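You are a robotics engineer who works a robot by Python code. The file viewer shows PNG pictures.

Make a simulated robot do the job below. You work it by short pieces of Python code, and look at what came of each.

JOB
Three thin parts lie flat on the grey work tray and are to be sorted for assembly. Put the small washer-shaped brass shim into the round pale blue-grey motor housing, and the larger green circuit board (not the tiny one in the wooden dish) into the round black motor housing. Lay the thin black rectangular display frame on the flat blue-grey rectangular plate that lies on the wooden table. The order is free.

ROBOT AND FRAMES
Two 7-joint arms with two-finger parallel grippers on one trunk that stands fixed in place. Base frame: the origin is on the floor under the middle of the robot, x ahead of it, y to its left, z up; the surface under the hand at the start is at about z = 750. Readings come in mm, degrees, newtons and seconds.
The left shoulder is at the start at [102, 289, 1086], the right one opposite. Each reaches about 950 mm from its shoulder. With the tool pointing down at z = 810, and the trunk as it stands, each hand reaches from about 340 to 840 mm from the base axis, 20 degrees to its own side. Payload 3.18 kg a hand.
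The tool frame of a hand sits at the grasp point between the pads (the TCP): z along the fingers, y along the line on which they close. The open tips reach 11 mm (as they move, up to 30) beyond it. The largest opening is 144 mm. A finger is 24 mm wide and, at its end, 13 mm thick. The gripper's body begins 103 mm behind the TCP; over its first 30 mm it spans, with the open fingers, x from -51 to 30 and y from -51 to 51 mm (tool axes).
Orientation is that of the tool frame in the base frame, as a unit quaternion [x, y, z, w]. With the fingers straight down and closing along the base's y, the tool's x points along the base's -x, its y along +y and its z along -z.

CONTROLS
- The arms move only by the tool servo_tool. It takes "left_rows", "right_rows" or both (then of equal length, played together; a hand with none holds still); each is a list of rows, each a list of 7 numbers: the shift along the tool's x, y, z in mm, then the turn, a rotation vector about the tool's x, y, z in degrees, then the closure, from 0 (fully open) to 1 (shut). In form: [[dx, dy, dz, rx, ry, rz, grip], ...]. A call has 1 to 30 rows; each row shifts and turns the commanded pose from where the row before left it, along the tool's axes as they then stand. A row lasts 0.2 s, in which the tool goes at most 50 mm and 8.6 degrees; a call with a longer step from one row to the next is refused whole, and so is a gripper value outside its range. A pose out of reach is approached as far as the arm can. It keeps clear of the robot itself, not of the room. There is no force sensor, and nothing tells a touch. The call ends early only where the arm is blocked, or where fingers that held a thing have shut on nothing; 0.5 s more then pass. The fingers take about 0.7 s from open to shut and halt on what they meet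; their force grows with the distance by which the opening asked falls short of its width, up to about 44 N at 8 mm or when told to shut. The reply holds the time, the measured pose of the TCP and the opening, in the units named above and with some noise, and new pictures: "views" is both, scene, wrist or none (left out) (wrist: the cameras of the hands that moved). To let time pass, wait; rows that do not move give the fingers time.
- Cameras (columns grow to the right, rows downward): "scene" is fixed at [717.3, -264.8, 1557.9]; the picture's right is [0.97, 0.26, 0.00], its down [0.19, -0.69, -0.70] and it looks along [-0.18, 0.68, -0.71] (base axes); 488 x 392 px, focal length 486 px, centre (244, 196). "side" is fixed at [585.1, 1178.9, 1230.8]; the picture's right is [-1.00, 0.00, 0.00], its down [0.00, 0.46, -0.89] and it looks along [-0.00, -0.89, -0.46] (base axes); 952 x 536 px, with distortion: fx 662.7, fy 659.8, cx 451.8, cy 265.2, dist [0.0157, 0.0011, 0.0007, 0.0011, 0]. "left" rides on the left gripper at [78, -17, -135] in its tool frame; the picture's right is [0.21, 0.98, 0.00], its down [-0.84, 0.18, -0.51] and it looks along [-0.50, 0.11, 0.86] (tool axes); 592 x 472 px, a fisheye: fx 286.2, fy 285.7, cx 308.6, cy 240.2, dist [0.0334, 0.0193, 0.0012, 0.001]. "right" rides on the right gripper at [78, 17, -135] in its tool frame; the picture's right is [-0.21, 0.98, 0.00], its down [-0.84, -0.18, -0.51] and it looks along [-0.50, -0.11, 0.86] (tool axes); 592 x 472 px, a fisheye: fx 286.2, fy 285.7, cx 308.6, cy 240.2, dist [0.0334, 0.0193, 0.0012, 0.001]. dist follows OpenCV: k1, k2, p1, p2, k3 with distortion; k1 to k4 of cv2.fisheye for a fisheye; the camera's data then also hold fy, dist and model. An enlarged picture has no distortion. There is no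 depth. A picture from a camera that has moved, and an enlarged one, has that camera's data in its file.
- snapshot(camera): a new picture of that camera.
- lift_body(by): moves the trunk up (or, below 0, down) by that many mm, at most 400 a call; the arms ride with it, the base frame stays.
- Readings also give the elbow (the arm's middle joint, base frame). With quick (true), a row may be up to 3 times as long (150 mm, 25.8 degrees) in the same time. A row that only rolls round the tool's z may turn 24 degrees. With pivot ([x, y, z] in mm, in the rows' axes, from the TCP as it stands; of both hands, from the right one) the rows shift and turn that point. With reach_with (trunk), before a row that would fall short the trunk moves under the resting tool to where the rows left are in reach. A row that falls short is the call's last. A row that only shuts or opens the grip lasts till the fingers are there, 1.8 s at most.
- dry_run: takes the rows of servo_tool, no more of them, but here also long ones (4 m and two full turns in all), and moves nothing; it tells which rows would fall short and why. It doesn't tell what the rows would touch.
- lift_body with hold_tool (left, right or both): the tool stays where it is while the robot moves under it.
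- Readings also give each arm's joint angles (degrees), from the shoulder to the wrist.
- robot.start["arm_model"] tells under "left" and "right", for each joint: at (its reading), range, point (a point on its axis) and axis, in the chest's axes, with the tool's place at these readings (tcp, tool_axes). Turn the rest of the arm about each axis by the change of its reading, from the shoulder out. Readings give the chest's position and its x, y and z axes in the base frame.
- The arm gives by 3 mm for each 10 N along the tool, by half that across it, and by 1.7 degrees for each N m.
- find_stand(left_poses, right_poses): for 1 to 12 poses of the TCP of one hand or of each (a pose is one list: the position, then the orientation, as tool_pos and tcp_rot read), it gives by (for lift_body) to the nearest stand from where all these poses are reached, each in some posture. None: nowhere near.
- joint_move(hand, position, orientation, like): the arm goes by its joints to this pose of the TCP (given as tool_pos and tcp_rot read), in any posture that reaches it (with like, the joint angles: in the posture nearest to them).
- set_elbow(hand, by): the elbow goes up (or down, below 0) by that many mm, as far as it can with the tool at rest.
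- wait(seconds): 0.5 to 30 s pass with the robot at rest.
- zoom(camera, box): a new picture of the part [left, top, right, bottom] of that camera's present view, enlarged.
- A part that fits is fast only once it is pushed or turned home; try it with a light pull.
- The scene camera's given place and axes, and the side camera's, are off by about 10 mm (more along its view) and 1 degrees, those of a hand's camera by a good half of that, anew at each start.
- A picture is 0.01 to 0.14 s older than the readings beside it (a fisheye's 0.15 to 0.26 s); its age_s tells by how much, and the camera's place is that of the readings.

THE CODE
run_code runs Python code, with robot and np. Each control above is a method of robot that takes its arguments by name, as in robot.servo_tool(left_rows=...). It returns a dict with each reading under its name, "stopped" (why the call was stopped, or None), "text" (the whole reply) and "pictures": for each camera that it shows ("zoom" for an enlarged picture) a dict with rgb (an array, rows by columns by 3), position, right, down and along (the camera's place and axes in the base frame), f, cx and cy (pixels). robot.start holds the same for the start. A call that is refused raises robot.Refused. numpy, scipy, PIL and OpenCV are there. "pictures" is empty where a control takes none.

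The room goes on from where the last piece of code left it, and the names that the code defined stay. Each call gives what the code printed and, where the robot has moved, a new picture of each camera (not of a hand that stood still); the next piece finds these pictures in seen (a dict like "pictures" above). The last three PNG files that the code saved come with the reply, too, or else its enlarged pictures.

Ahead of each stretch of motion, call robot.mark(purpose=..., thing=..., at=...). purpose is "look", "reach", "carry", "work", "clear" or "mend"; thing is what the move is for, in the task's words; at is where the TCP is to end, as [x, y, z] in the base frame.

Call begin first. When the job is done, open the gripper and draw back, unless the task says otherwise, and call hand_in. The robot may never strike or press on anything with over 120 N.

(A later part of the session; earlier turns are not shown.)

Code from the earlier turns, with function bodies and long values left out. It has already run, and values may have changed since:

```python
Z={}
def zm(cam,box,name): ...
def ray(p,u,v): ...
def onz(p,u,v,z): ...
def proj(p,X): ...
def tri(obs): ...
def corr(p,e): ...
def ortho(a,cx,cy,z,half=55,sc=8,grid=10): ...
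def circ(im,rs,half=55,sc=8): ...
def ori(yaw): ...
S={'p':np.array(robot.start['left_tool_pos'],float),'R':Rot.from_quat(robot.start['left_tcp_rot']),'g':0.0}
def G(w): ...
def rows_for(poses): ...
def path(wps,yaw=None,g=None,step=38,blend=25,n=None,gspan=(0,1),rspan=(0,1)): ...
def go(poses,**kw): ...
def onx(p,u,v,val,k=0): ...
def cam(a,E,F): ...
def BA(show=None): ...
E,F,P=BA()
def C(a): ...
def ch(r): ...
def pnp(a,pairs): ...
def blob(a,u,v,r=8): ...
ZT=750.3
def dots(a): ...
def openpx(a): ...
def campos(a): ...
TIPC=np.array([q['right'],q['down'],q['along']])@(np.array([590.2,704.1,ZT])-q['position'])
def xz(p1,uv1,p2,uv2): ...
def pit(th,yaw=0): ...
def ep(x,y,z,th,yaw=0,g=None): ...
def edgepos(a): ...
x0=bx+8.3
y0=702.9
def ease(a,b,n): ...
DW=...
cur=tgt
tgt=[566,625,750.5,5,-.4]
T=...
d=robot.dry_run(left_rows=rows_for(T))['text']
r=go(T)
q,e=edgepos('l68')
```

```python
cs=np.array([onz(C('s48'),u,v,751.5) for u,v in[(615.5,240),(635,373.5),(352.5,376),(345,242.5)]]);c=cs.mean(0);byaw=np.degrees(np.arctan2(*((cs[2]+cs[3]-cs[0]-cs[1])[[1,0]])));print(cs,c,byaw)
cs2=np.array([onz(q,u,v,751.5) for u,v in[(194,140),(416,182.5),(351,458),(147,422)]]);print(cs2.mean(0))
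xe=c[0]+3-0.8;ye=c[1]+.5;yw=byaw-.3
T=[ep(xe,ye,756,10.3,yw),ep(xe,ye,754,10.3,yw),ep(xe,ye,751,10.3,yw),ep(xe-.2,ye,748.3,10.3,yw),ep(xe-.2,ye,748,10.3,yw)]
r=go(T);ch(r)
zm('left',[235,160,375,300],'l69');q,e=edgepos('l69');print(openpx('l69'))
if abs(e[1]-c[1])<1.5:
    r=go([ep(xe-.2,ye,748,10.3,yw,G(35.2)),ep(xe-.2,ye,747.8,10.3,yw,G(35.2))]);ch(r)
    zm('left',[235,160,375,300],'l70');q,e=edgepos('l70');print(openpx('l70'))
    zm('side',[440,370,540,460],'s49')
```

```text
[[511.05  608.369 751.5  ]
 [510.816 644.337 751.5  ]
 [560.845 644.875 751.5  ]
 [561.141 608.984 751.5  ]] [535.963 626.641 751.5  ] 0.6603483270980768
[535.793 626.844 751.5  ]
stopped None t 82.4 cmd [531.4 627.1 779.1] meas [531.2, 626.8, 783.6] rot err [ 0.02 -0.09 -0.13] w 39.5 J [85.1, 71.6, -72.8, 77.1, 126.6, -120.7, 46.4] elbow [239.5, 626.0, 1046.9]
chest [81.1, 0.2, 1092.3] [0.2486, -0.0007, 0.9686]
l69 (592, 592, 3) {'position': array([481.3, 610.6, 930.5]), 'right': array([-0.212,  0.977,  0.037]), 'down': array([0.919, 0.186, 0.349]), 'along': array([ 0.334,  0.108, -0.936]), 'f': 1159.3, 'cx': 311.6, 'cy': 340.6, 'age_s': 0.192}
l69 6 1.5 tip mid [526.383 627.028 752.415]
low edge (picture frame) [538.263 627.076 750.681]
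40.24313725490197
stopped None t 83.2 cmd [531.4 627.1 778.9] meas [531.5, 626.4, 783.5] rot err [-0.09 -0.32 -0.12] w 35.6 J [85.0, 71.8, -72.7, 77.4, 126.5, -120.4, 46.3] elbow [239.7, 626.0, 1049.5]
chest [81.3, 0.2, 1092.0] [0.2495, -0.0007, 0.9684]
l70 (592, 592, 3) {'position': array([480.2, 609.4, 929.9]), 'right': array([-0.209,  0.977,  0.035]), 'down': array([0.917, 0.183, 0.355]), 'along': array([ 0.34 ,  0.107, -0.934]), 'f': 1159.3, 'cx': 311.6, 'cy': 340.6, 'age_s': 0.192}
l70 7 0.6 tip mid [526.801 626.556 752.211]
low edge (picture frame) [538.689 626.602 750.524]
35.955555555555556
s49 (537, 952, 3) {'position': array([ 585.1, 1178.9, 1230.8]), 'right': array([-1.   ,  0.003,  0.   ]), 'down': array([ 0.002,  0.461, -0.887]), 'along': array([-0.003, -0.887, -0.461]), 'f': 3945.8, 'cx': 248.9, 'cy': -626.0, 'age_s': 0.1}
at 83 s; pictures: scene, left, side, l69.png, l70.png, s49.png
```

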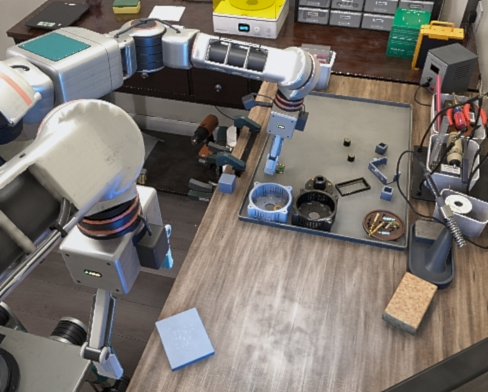

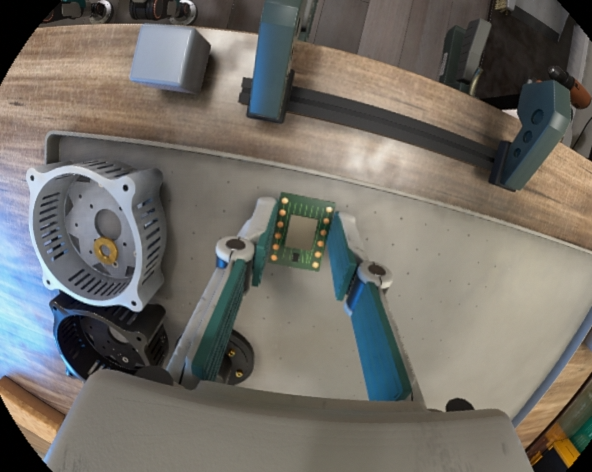

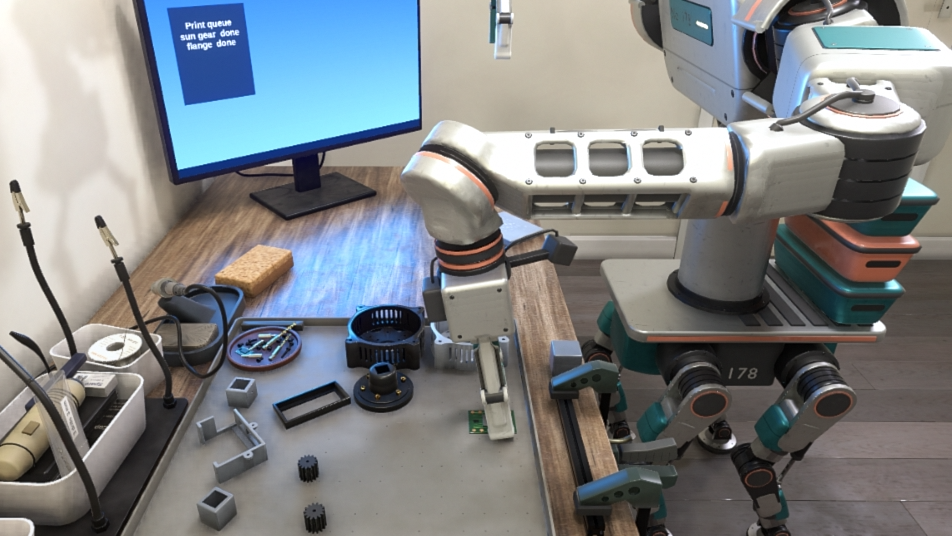

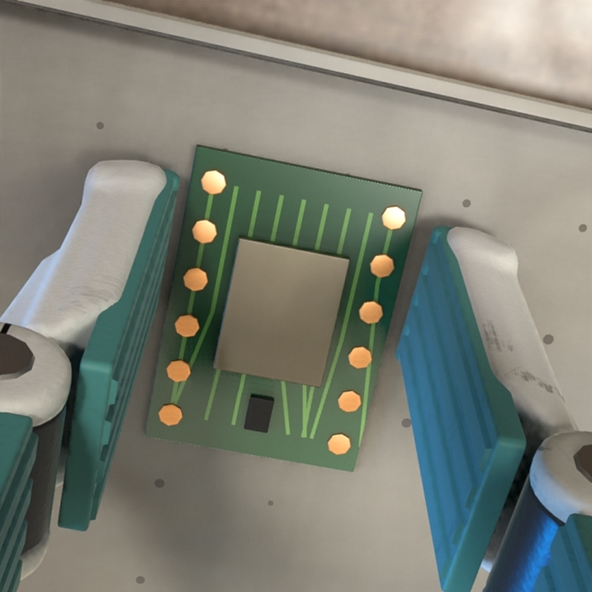

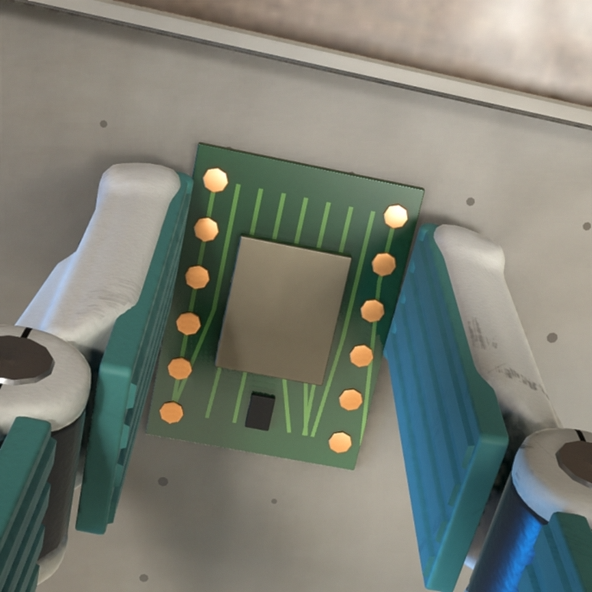

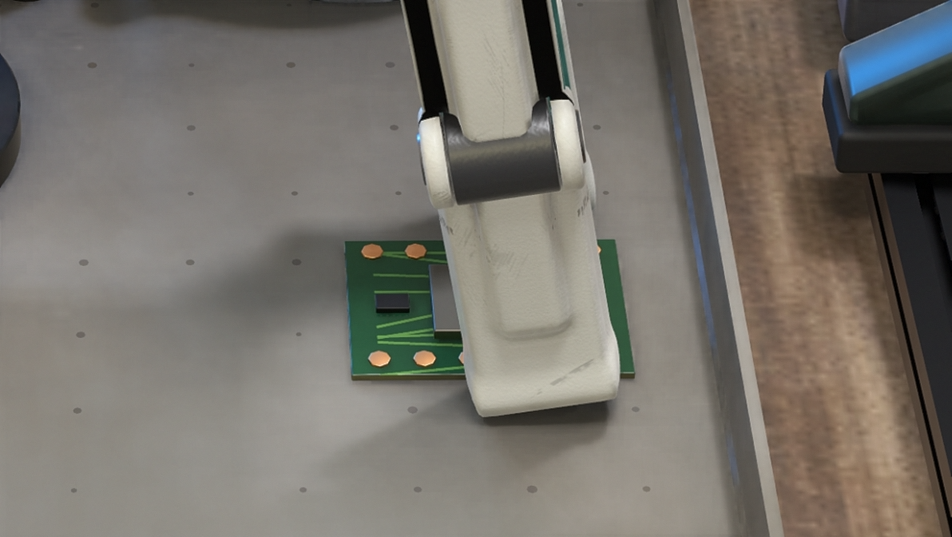

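```python
robot.mark(purpose='carry',thing='larger green circuit board',at=[655,487.7,788])
r=go([ep(xe,ye-.3,z,10.3,yw) for z in(750.3,752.5,755,758,760)]);ch(r)
zm('left',[235,160,375,300],'l71');q,e=edgepos('l71');print(openpx('l71'))
zm('side',[440,370,540,460],'s50')
```

```text
stopped None t 84.7 cmd [531.6 626.8 791.1] meas [532.4, 625.8, 790.4] rot err [ 0.02 -0.2  -0.13] w 35.6 J [86.0, 71.8, -72.8, 78.0, 127.6, -122.1, 47.8] elbow [238.7, 623.7, 1052.8]
chest [82.1, 0.0, 1091.2] [0.2503, 0.0, 0.9682]
l71 (592, 592, 3) {'position': array([481.7, 608.8, 937. ]), 'right': array([-0.211,  0.977,  0.038]), 'down': array([0.917, 0.185, 0.352]), 'along': array([ 0.337,  0.109, -0.935]), 'f': 1159.3, 'cx': 311.6, 'cy': 340.6, 'age_s': 0.174}
l71 7 1.6 tip mid [526.939 625.042 758.64 ]
low edge (picture frame) [538.823 625.09  756.93 ]
35.955555555555556
s50 (537, 952, 3) {'position': array([ 585.1, 1178.9, 1230.8]), 'right': array([-1.   ,  0.003,  0.   ]), 'down': array([ 0.002,  0.461, -0.887]), 'along': array([-0.003, -0.887, -0.461]), 'f': 3945.8, 'cx': 248.9, 'cy': -626.0, 'age_s': 0.116}
at 85 s; pictures: scene, left, side, l71.png, s50.png
```

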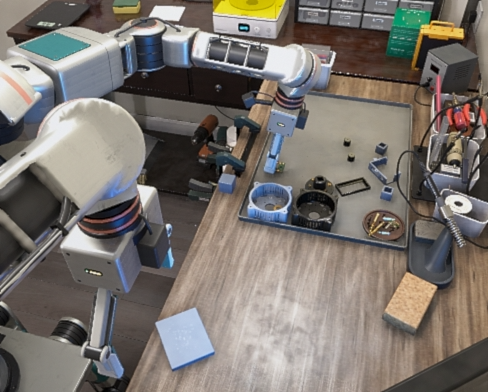

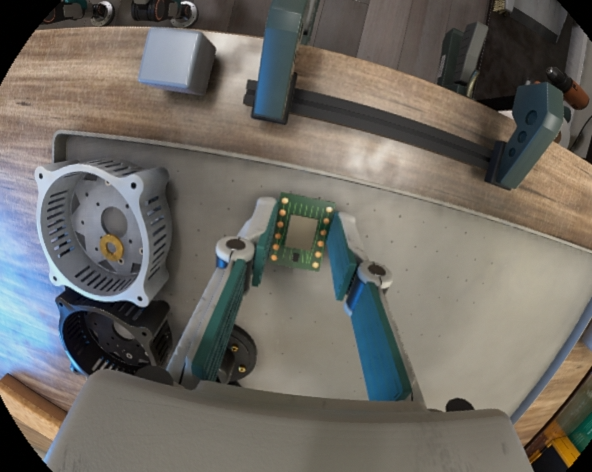

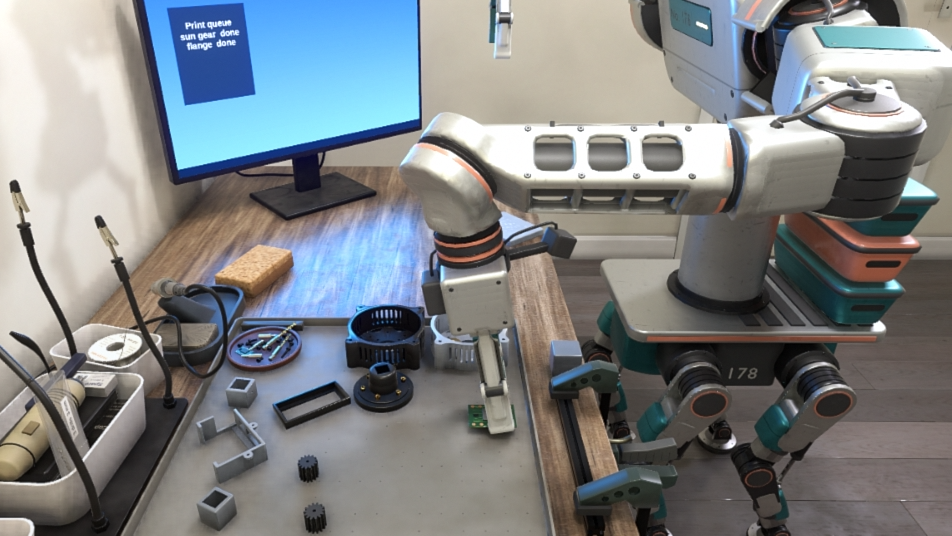

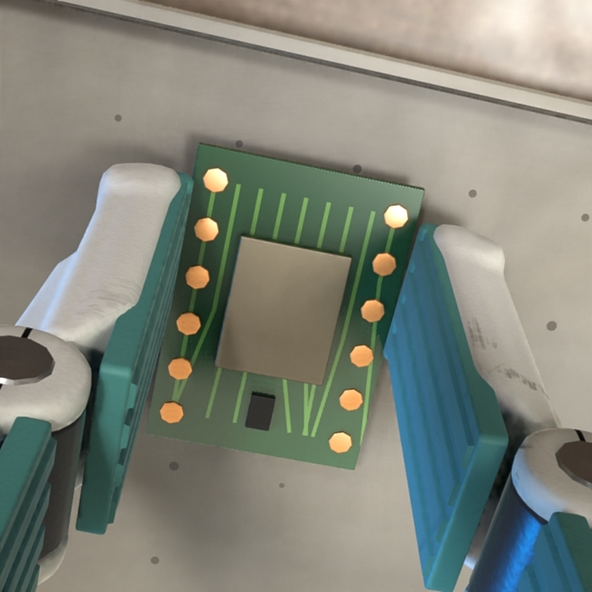

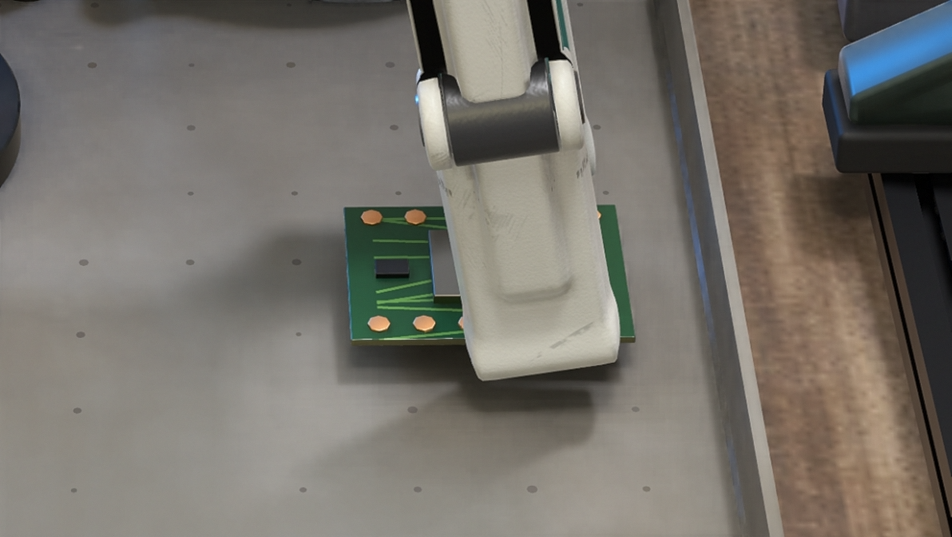

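```python
print('flange top',tri([(C('s5'),225,437),(C('c4'),377,81)]))
off=S['p']-np.array([xe,ye-.3,760])
T=path([np.array([xe,ye-.3,817])+off,np.array([665.7,488,817])+off,np.array([665.7,488,798])+off],blend=30,n=14)
d=robot.dry_run(left_rows=rows_for(T))['text'];print(d);assert d.startswith('every')
robot.mark(purpose='carry',thing='larger green circuit board',at=list(map(float,np.array([665.7,488,757.7])+off)))
r=go(T);ch(r)
zm('left',[215,120,395,300],'l72')
zm('side',[330,270,450,380],'s51')
zm('scene',[280,160,361,235],'c19')
```

```text
flange top (array([656.2, 577.4, 784.2]), [0.1, 0.1])
every row is in reach
stopped None t 87.9 cmd [659.2 488.  829.1] meas [660.0, 488.1, 831.0] rot err [ 0.15 -0.2  -0.03] w 35.6 J [97.8, 47.1, -78.6, 61.1, 132.2, -130.0, 60.9] elbow [370.4, 536.1, 1060.9]
chest [82.3, 0.0, 1090.8] [0.2514, 0.0, 0.9679]
l72 (592, 592, 3) {'position': array([609.4, 470.5, 977.5]), 'right': array([-0.209,  0.977,  0.039]), 'down': array([0.919, 0.183, 0.35 ]), 'along': array([ 0.335,  0.109, -0.936]), 'f': 863.8, 'cx': 308.6, 'cy': 399.6, 'age_s': 0.173}
s51 (537, 952, 3) {'position': array([ 585.1, 1178.9, 1230.8]), 'right': array([-1.   ,  0.003,  0.   ]), 'down': array([ 0.002,  0.461, -0.887]), 'along': array([-0.003, -0.887, -0.461]), 'f': 3222.7, 'cx': 776.4, 'cy': -23.6, 'age_s': 0.114}
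c19 (392, 488, 3) {'position': array([ 717.3, -264.8, 1557.9]), 'right': array([0.966, 0.26 , 0.   ]), 'down': array([ 0.185, -0.687, -0.702]), 'along': array([-0.183,  0.678, -0.712]), 'f': 2540.0, 'cx': -155.8, 'cy': 188.2, 'age_s': 0.127}
at 88 s; pictures: scene, left, side, l72.png, s51.png, c19.png
```

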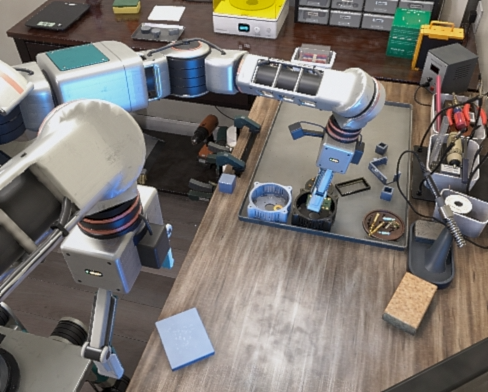

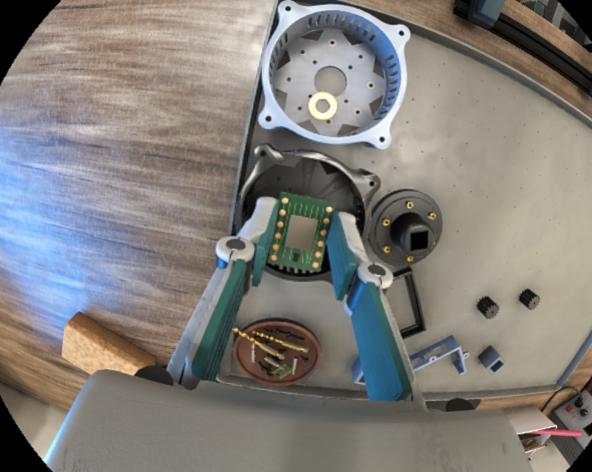

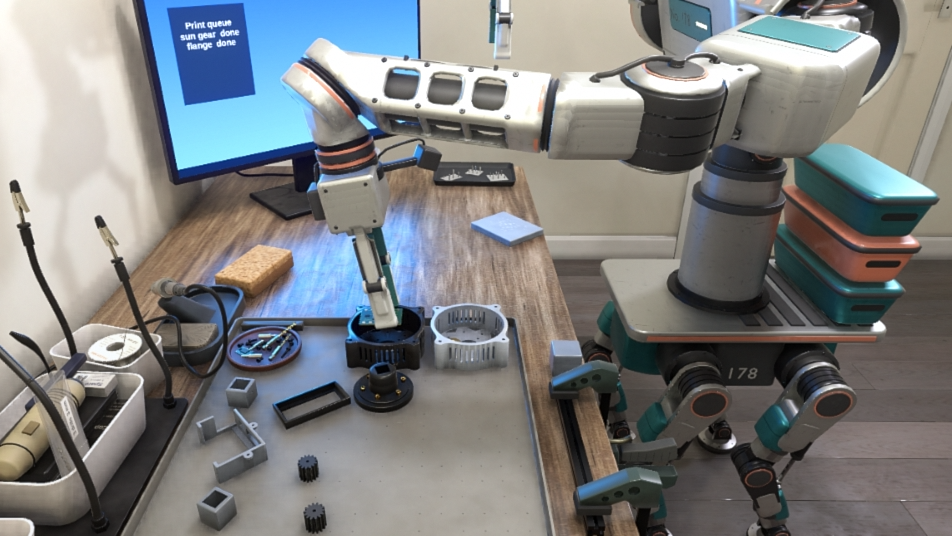

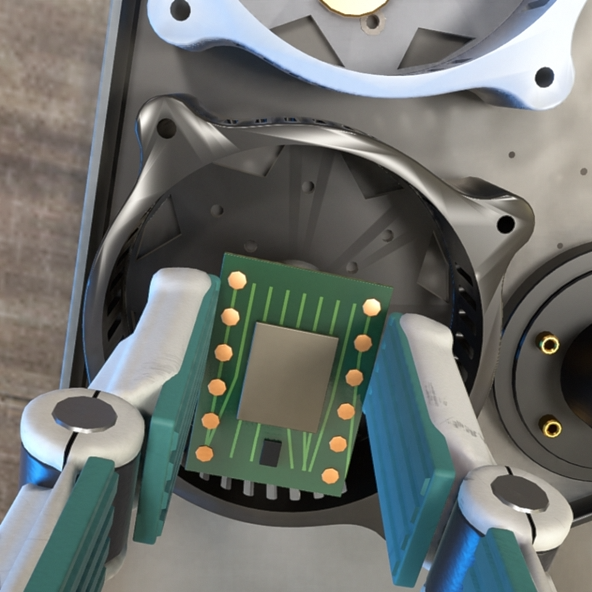

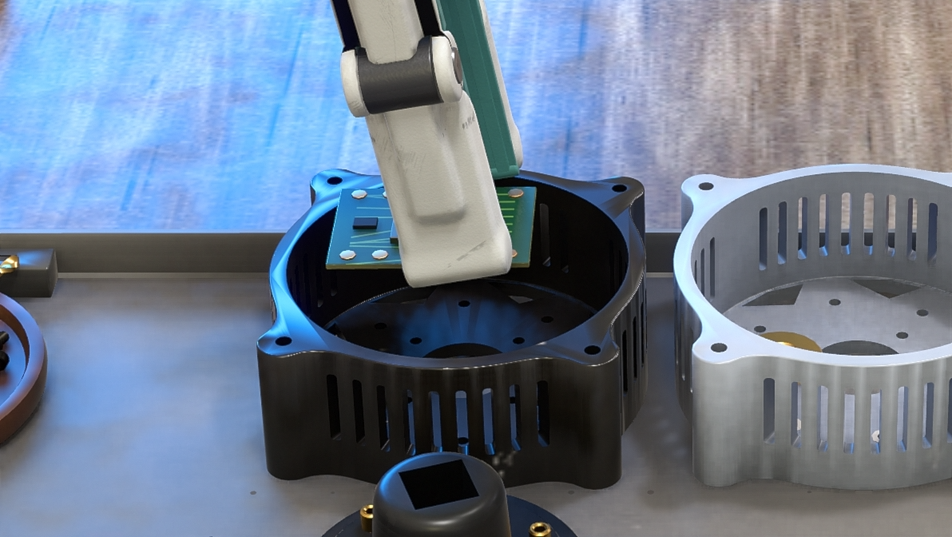

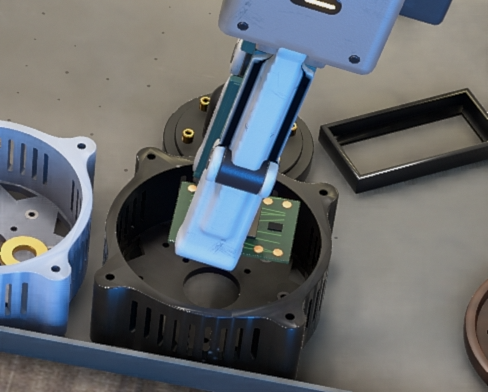

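```python
cs=np.array([tri([(C('s51'),*a),(C('c19'),*b)])[0] for a,b in[((341,189),(291,263.5)),((326,265),(301,201)),((529,264),(182,181)),((537,187),(169,241))]]);c=cs.mean(0);print(cs,c)
dxy=np.array([663.5,487.7])-c[:2];dz=(754.2+1.2+.2)-c[2];print(dxy,dz)
assert np.abs(dxy).max()<3 and -45<dz<-38
r=go(path([S['p']+[dxy[0],dxy[1],max(dz,-41)]],n=6)); ch(r)
zm('left',[215,120,395,300],'l73')
zm('side',[330,270,450,380],'s52')
zm('scene',[280,160,361,235],'c20')
```

```text
[[691.  468.4 797.3]
 [690.3 505.3 797.7]
 [639.8 505.  797.8]
 [640.3 468.3 797.8]] [665.35 486.75 797.65]
[-1.85  0.95] -42.049999999999955
stopped None t 89.3 cmd [657.3 488.9 788.1] meas [658.3, 487.8, 788.2] rot err [ 0.03 -0.2  -0.02] w 35.6 J [93.2, 47.1, -77.3, 61.1, 127.0, -124.4, 57.1] elbow [370.0, 537.4, 1039.5]
chest [82.3, 0.0, 1090.8] [0.2515, 0.0, 0.9679]
l73 (592, 592, 3) {'position': array([607.1, 471.1, 935.8]), 'right': array([-0.21 ,  0.977,  0.039]), 'down': array([0.918, 0.184, 0.35 ]), 'along': array([ 0.335,  0.109, -0.936]), 'f': 863.8, 'cx': 308.6, 'cy': 399.6, 'age_s': 0.189}
s52 (537, 952, 3) {'position': array([ 585.1, 1178.9, 1230.8]), 'right': array([-1.   ,  0.003,  0.   ]), 'down': array([ 0.002,  0.461, -0.887]), 'along': array([-0.003, -0.887, -0.461]), 'f': 3222.7, 'cx': 776.4, 'cy': -23.6, 'age_s': 0.13}
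c20 (392, 488, 3) {'position': array([ 717.3, -264.8, 1557.9]), 'right': array([0.966, 0.26 , 0.   ]), 'down': array([ 0.185, -0.687, -0.702]), 'along': array([-0.183,  0.678, -0.712]), 'f': 2540.0, 'cx': -155.8, 'cy': 188.2, 'age_s': 0.109}
at 89 s; pictures: scene, left, side, l73.png, s52.png, c20.png
```

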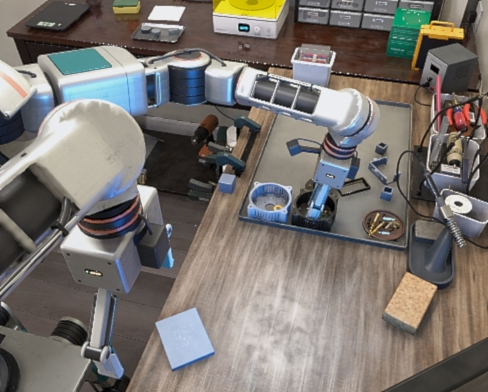

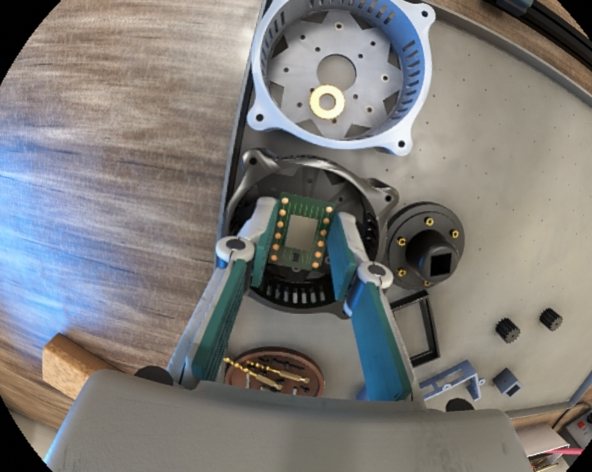

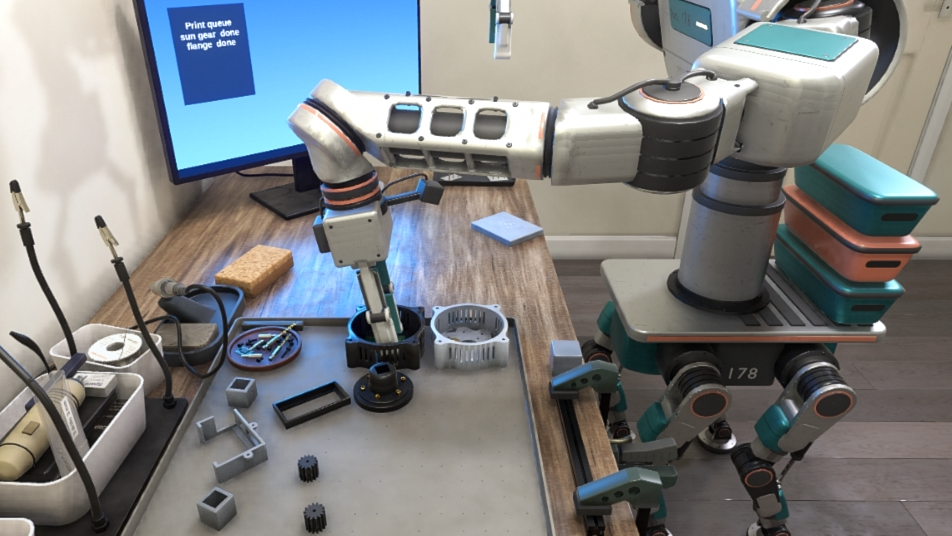

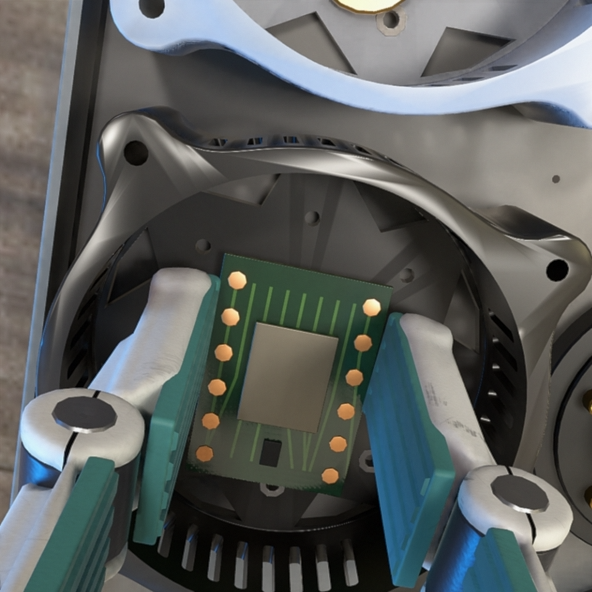

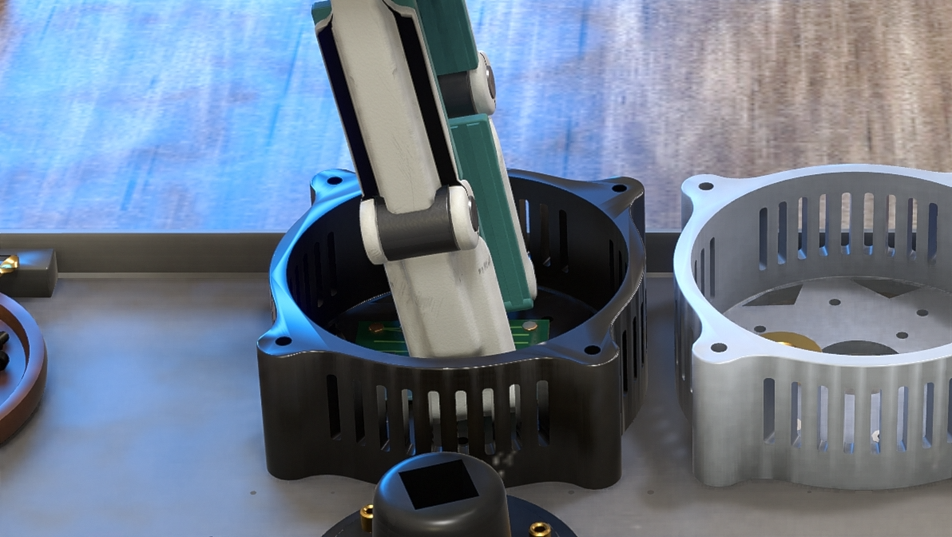

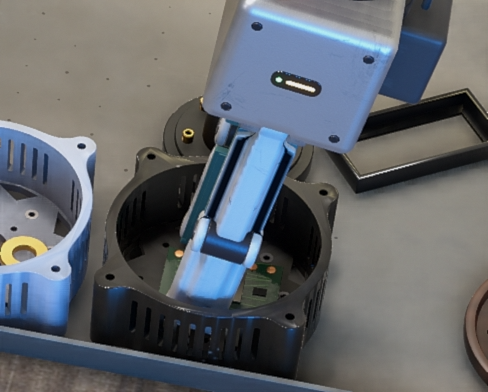

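```python
fc=np.mean([P[k] for k in['f1','f2','f3','f4']],0);dv=P['f3']+P['f4']-P['f1']-P['f2'];fyaw=np.degrees(np.arctan2(dv[1],dv[0]))
qc=np.mean([P[k] for k in['q1','q2','q3','q4']],0);dv=P['q3']+P['q4']-P['q1']-P['q2'];qyaw=np.degrees(np.arctan2(dv[1],dv[0]));print(fc,fyaw,qc,qyaw)
st=robot.start['pictures'];cS,cR,cL,cC=corr(st['side'],E[0]),corr(st['right'],E[3]),corr(st['left'],E[2]),corr(st['scene'],E[1])
print('monitor corner',tri([(cS,422,128),(cR,201,273)]))
print('cube',tri([(C('s1'),106,243),(C('c1'),465,194)]),'bracket ring',tri([(C('s1'),136,339),(C('c1'),431,135)]))
print('clip',tri([(cS,100,220),(cC,477,95)]),tri([(cS,100,220),(cC,448,130)]))
robot.mark(purpose='clear',thing='larger green circuit board',at=[657.3,488.9,835])
p=S['p']-[0,0,.5];g=G(40)
r=go([(p,S['R'],S['g']),(p,S['R'],g),(p,S['R'],g)]+[(p+[0,0,dz],S['R'],g) for dz in(5,18,35,47)]);ch(r)
for th in(0,-6):
    print(th,robot.dry_run(left_rows=rows_for([([fc[0]-3,fc[1]-2,840],pit(th,fyaw),g),([fc[0]-3,fc[1]-2,785],pit(th,fyaw),g)]))['text'])
zm('left',[215,120,395,300],'l74')
zm('side',[150,340,400,500],'s53')
```

```text
[733.212 601.162 759.483] 34.109267288361245 [479.563 125.894 758.884] -50.72848348897725
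monitor corner (array([ 636.9, -194. ,  842.1]), [0.4, 0.4])
cube (array([811.4, 590.9, 774.3]), [0.2, 0.2]) bracket ring (array([781.4, 655.5, 771.9]), [0.2, 0.2])
clip (array([ 916.4,  633.2, 1004. ]), [24.7, 24.7]) (array([905.7, 593.1, 967.4]), [12.8, 12.8])
stopped None t 91.4 cmd [657.3 488.9 834.6] meas [657.3, 488.0, 834.7] rot err [ 0.03 -0.32 -0.02] w 40.5 J [98.2, 47.8, -78.7, 62.3, 133.0, -130.5, 61.8] elbow [369.9, 536.2, 1064.0]
chest [82.4, 0.1, 1090.7] [0.2517, 0.0001, 0.9678]
0 every row is in reach
-6 every row is in reach
l74 (592, 592, 3) {'position': array([606.1, 471.7, 982.7]), 'right': array([-0.21 ,  0.977,  0.038]), 'down': array([0.918, 0.184, 0.352]), 'along': array([ 0.336,  0.109, -0.935]), 'f': 863.8, 'cx': 308.6, 'cy': 399.6, 'age_s': 0.187}
s53 (537, 952, 3) {'position': array([ 585.1, 1178.9, 1230.8]), 'right': array([-1.   ,  0.003,  0.   ]), 'down': array([ 0.002,  0.461, -0.887]), 'along': array([-0.003, -0.887, -0.461]), 'f': 2217.6, 'cx': 1066.3, 'cy': -250.5, 'age_s': 0.129}
at 91 s; pictures: scene, left, side, l74.png, s53.png
```

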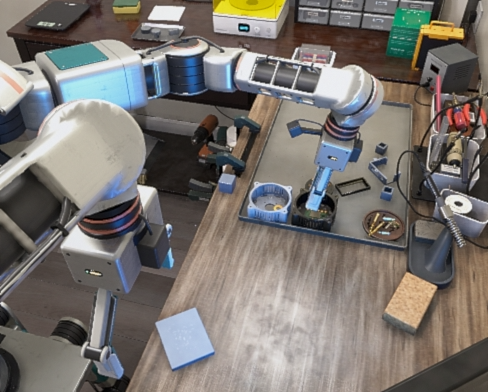

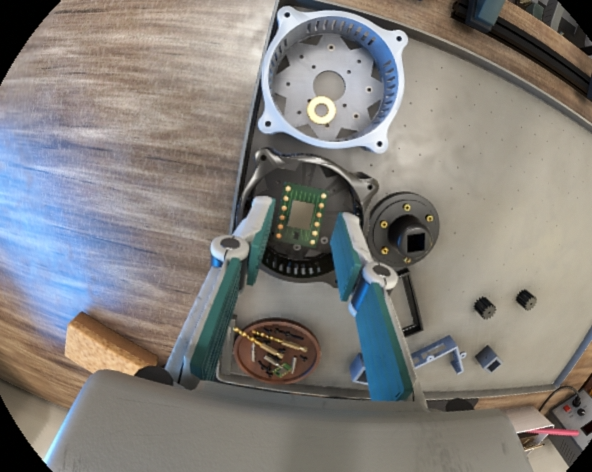

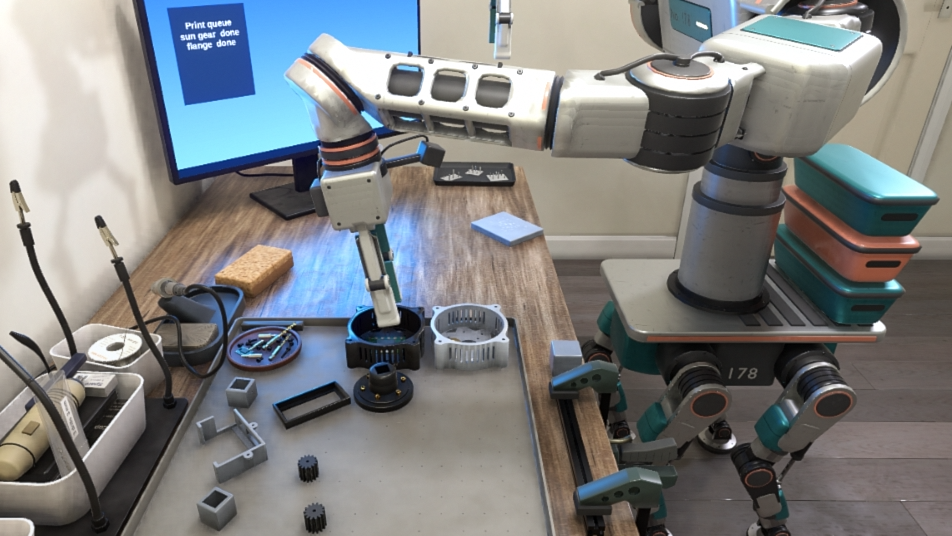

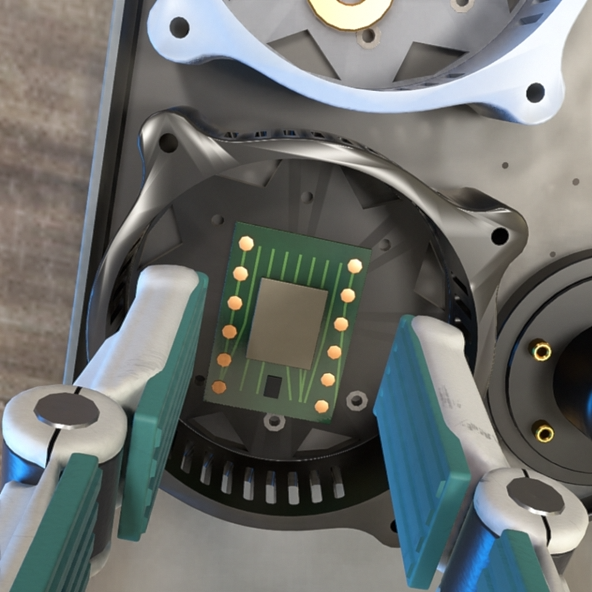

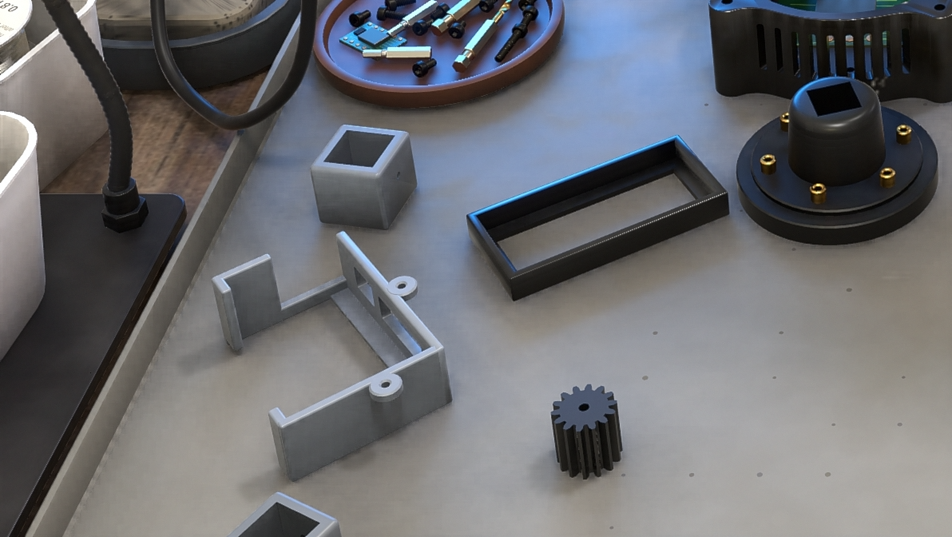

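```python
ax=np.array([np.cos(np.radians(fyaw)),np.sin(np.radians(fyaw))]);fx,fy=fc[:2]-4*ax
def ori(yaw):return pit(-4,yaw)
T=path([[662,496,842],[fx,fy,840],[fx,fy,803]],yaw=fyaw,g=G(54),blend=35,n=10,gspan=(.1,.75),rspan=(0,.85))
d=robot.dry_run(left_rows=rows_for(T))['text'];print(d);assert d.startswith('every')
robot.mark(purpose='reach',thing='black display frame',at=[fx,fy,784.7])
r=go(T);ch(r)
zm('left',[215,140,395,320],'l75')
zm('side',[250,340,370,440],'s54')
zm('scene',[310,150,391,215],'c21')
```

```text
every row is in reach
stopped None t 93.8 cmd [729.9 598.9 803. ] meas [730.6, 598.9, 804.1] rot err [-0.   -0.07 -0.14] w 55.2 J [96.3, 43.4, -74.5, 37.1, 110.4, -105.9, 60.5] elbow [384.4, 516.9, 1053.6]
chest [82.4, -0.1, 1090.8] [0.2516, -0.0001, 0.9678]
l75 (592, 592, 3) {'position': array([669.5, 535.2, 932.2]), 'right': array([-0.721,  0.693, -0.018]), 'down': array([0.565, 0.602, 0.564]), 'along': array([ 0.402,  0.397, -0.825]), 'f': 878.7, 'cx': 308.4, 'cy': 331.3, 'age_s': 0.186}
s54 (537, 952, 3) {'position': array([ 585.1, 1178.9, 1230.8]), 'right': array([-1.   ,  0.003,  0.   ]), 'down': array([ 0.002,  0.461, -0.887]), 'along': array([-0.003, -0.887, -0.461]), 'f': 3546.3, 'cx': 1234.1, 'cy': -401.4, 'age_s': 0.127}
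c21 (392, 488, 3) {'position': array([ 717.3, -264.8, 1557.9]), 'right': array([0.966, 0.26 , 0.   ]), 'down': array([ 0.185, -0.687, -0.702]), 'along': array([-0.183,  0.678, -0.712]), 'f': 2927.8, 'cx': -397.6, 'cy': 277.3, 'age_s': 0.107}
at 94 s; pictures: scene, left, side, l75.png, s54.png, c21.png
```

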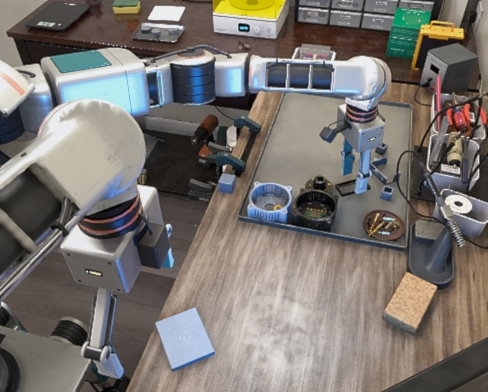

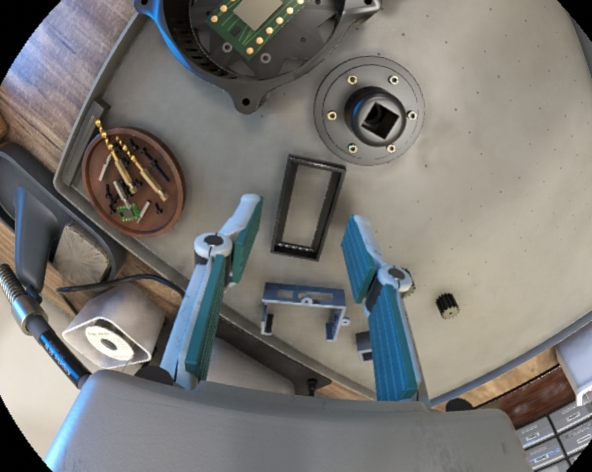

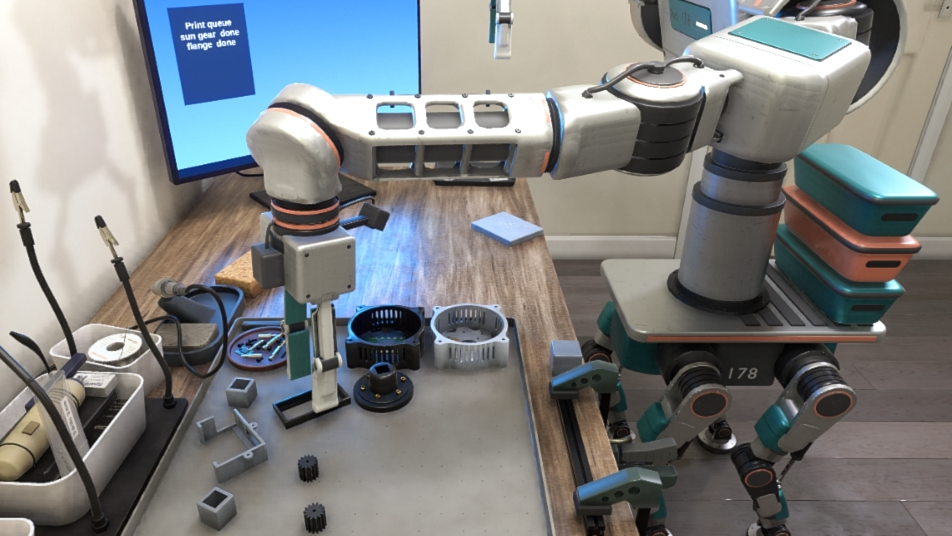

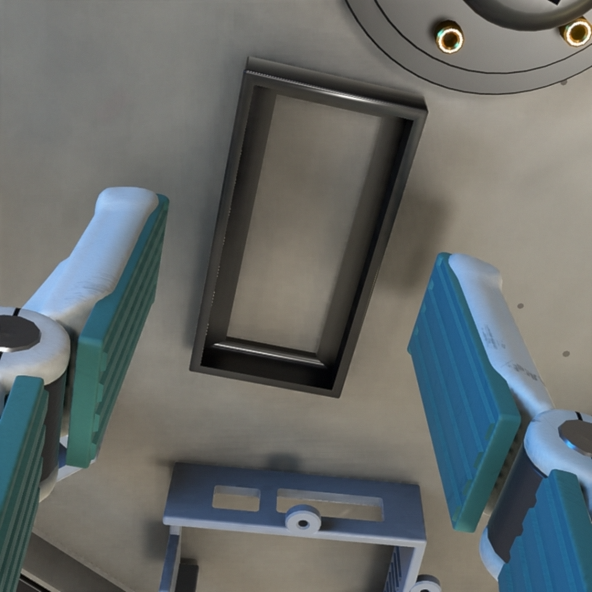

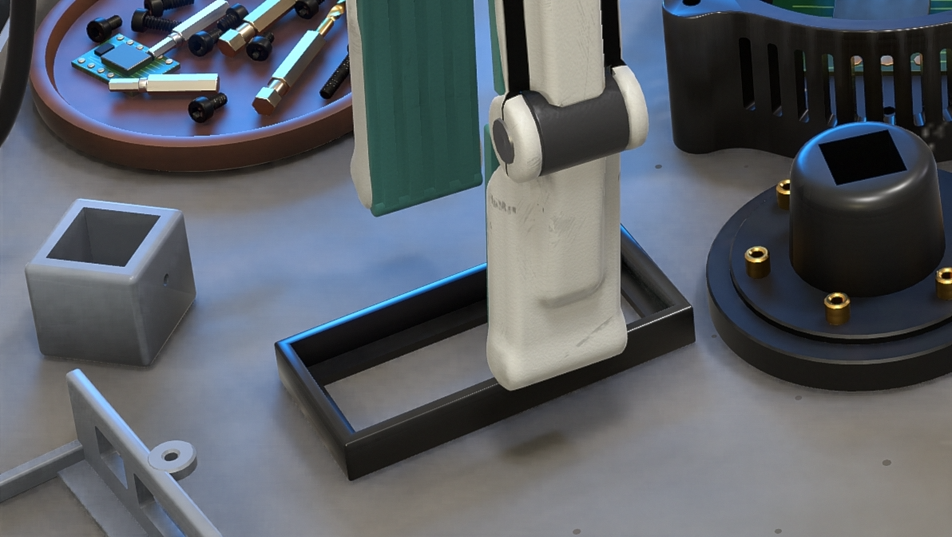

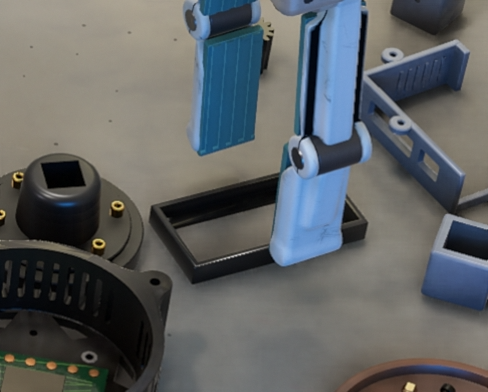

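```python
q=pnp('l75',[(P['f1'],(245,70)),(P['f2'],(428,110)),(P['f3'],(339,397)),(P['f4'],(190,371))])
tip=q['position']+np.array([q['right'],q['down'],q['along']]).T@TIPC;print(tip,tip-fc)
nrm=np.array([-ax[1],ax[0]]);e=(tip-fc)[:2]@nrm;print(e)
p=np.array([fx,fy,784.7]);p[:2]-=np.clip(e,-1.5,1.5)*nrm
r=go(path([p],n=4,g=G(49)));ch(r)
a=zm('side',[250,340,370,440],'s55')['rgb'].astype(float);b=Z['s54']['rgb'].astype(float)
dd=np.abs(a[330:480,270:380]-b[330:480,270:380]).mean();print('change',dd)
if dd<8:
    r=go([(p,S['R'],G(32.5))]);ch(r)
zm('left',[215,140,395,320],'l76')
```

```text
l75 [ 2.619  0.89   0.713 -0.051  0.177  0.081] 5.4683154890974 [664.466 534.875 931.608]
[732.38  599.731 771.455] [-0.832 -1.432 11.972]
-0.7187895577660991
stopped None t 95.0 cmd [729.5 599.5 784.7] meas [730.6, 599.6, 784.3] rot err [-0.   -0.07 -0.14] w 49.3 J [94.6, 43.0, -74.2, 36.2, 109.2, -103.5, 58.9] elbow [383.5, 516.4, 1044.3]
chest [82.3, 0.0, 1090.8] [0.2514, 0.0, 0.9679]
s55 (537, 952, 3) {'position': array([ 585.1, 1178.9, 1230.8]), 'right': array([-1.   ,  0.003,  0.   ]), 'down': array([ 0.002,  0.461, -0.887]), 'along': array([-0.003, -0.887, -0.461]), 'f': 3546.3, 'cx': 1234.1, 'cy': -401.4, 'age_s': 0.127}
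change 2.414909090909091
stopped None t 95.9 cmd [729.5 599.5 784.7] meas [730.7, 599.5, 784.1] rot err [-0.11 -0.11 -0.15] w 38.0 J [94.5, 43.0, -74.2, 36.2, 109.2, -103.4, 58.9] elbow [383.5, 516.4, 1044.3]
chest [82.3, 0.0, 1090.8] [0.2515, 0.0, 0.9679]
l76 (592, 592, 3) {'position': array([668.7, 536.7, 912.8]), 'right': array([-0.719,  0.695, -0.018]), 'down': array([0.566, 0.6  , 0.565]), 'along': array([ 0.404,  0.396, -0.825]), 'f': 878.7, 'cx': 308.4, 'cy': 331.3, 'age_s': 0.185}
at 96 s; pictures: scene, left, side, s55.png, l76.png
```

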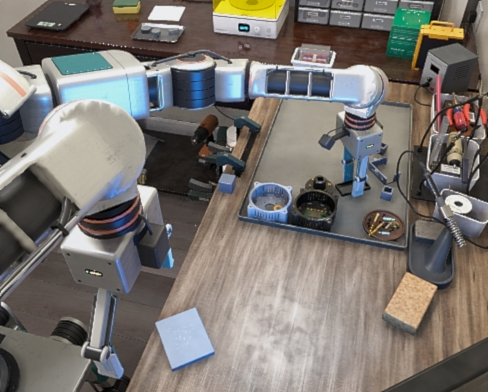

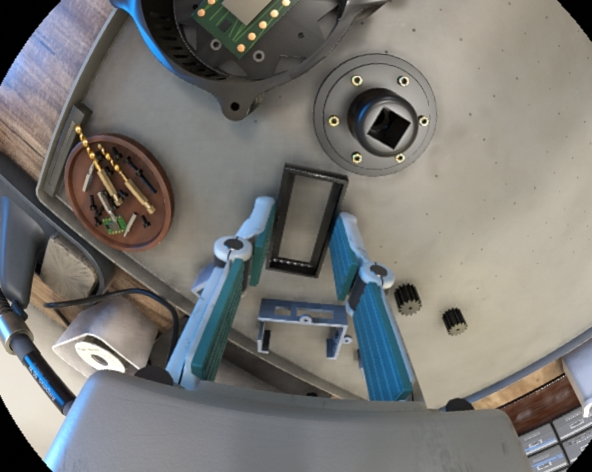

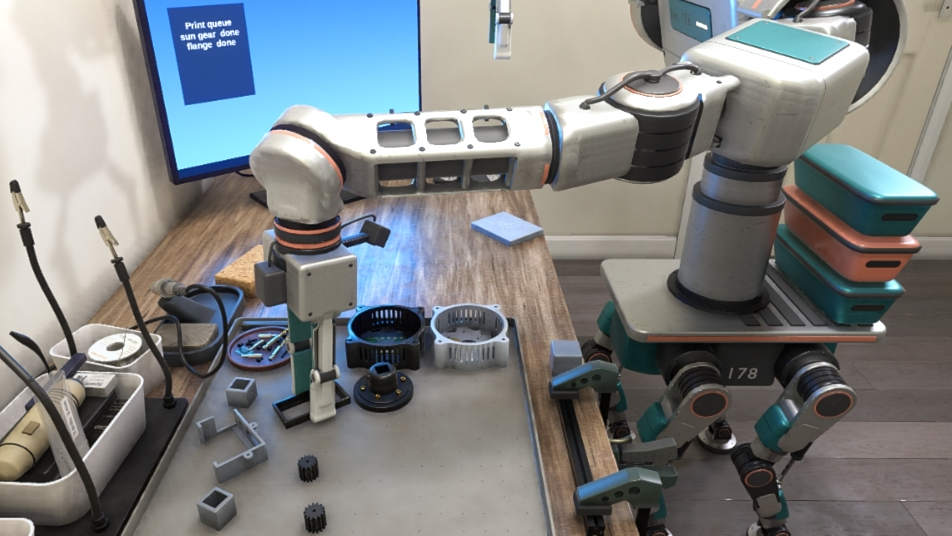

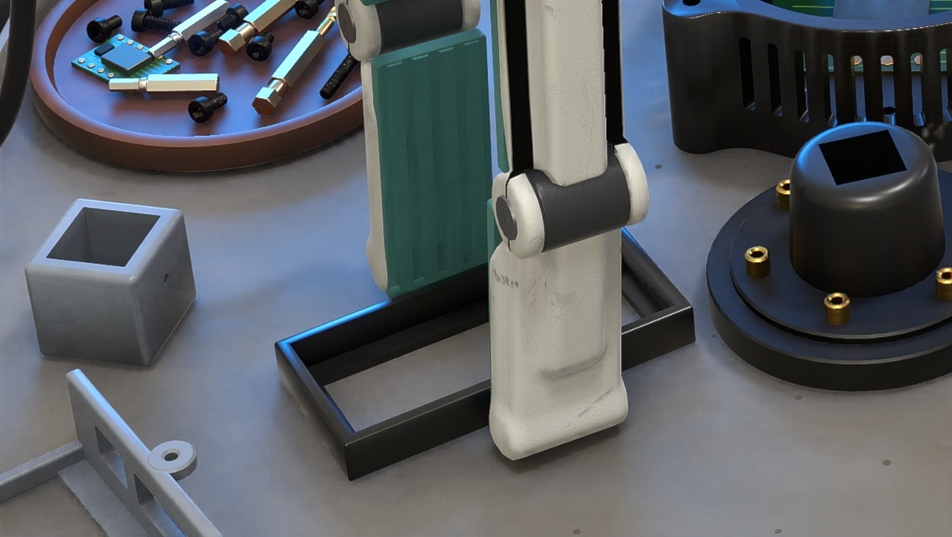

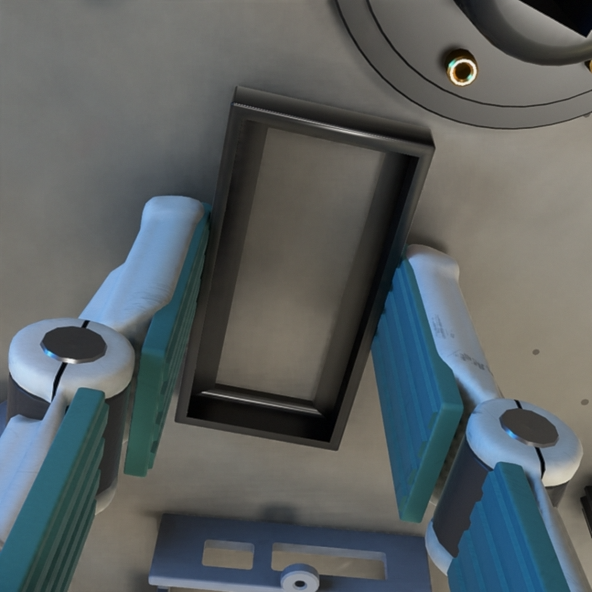

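```python
qa=np.array([np.cos(np.radians(qyaw)),np.sin(np.radians(qyaw))]);px,py=qc[:2]-3.4*qa
T=path([[S['p'][0],S['p'][1],858],[px,py,850],[px,py,810]],yaw=qyaw,blend=35,n=24,rspan=(.06,.93))
n=len(T);s=np.clip(np.arange(n+1)/12,0,1);s=s*s*(3-2*s)
RR=[[float(20*k),float(-130*k),0,0,0,0,0] for k in np.diff(s)]
LR=rows_for(T);print(np.linalg.norm(np.array(LR)[:,:3],axis=1).max(),np.linalg.norm(np.array(LR)[:,3:6],axis=1).max())
d=robot.dry_run(left_rows=LR,right_rows=RR)['text'];print(d);assert d.startswith('every')
robot.mark(purpose='carry',thing='black display frame',at=[px,py,793.3])
r=go(T,right_rows=RR);ch(r);print(r['right_tool_pos'],r['right_elbow'])
zm('left',[200,110,410,320],'l77')
zm('side',[455,180,555,260],'s56')
zm('scene',[135,285,235,380],'c22')
```

```text
38.942637274254 6.08055798096146
every row is in reach
stopped None t 101.3 cmd [477.4 128.5 810. ] meas [478.2, 127.4, 811.8] rot err [-0.04 -0.04  0.37] w 38.0 J [92.6, 35.1, -81.2, 122.1, 118.0, -114.4, 73.1] elbow [410.7, 473.0, 1024.7]
chest [82.1, 0.0, 1091.1] [0.2506, 0.0, 0.9681]
[476.3, -124.2, 1045.3] [372.3, -445.6, 1274.0]
l77 (592, 592, 3) {'position': array([411.8, 185. , 939.4]), 'right': array([ 0.62 ,  0.784, -0.014]), 'down': array([ 0.651, -0.505,  0.567]), 'along': array([ 0.438, -0.36 , -0.824]), 'f': 724.9, 'cx': 306.8, 'cy': 371.9, 'age_s': 0.182}
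s56 (537, 952, 3) {'position': array([ 585.1, 1178.9, 1230.8]), 'right': array([-1.   ,  0.003,  0.   ]), 'down': array([ 0.002,  0.461, -0.887]), 'along': array([-0.003, -0.887, -0.461]), 'f': 4428.2, 'cx': 120.8, 'cy': 571.7, 'age_s': 0.123}
c22 (392, 488, 3) {'position': array([ 717.3, -264.8, 1557.9]), 'right': array([0.966, 0.26 , 0.   ]), 'down': array([ 0.185, -0.687, -0.702]), 'along': array([-0.183,  0.678, -0.712]), 'f': 2005.2, 'cx': 487.5, 'cy': -367.2, 'age_s': 0.103}
at 101 s; pictures: scene, right, left, side, l77.png, s56.png, c22.png
```

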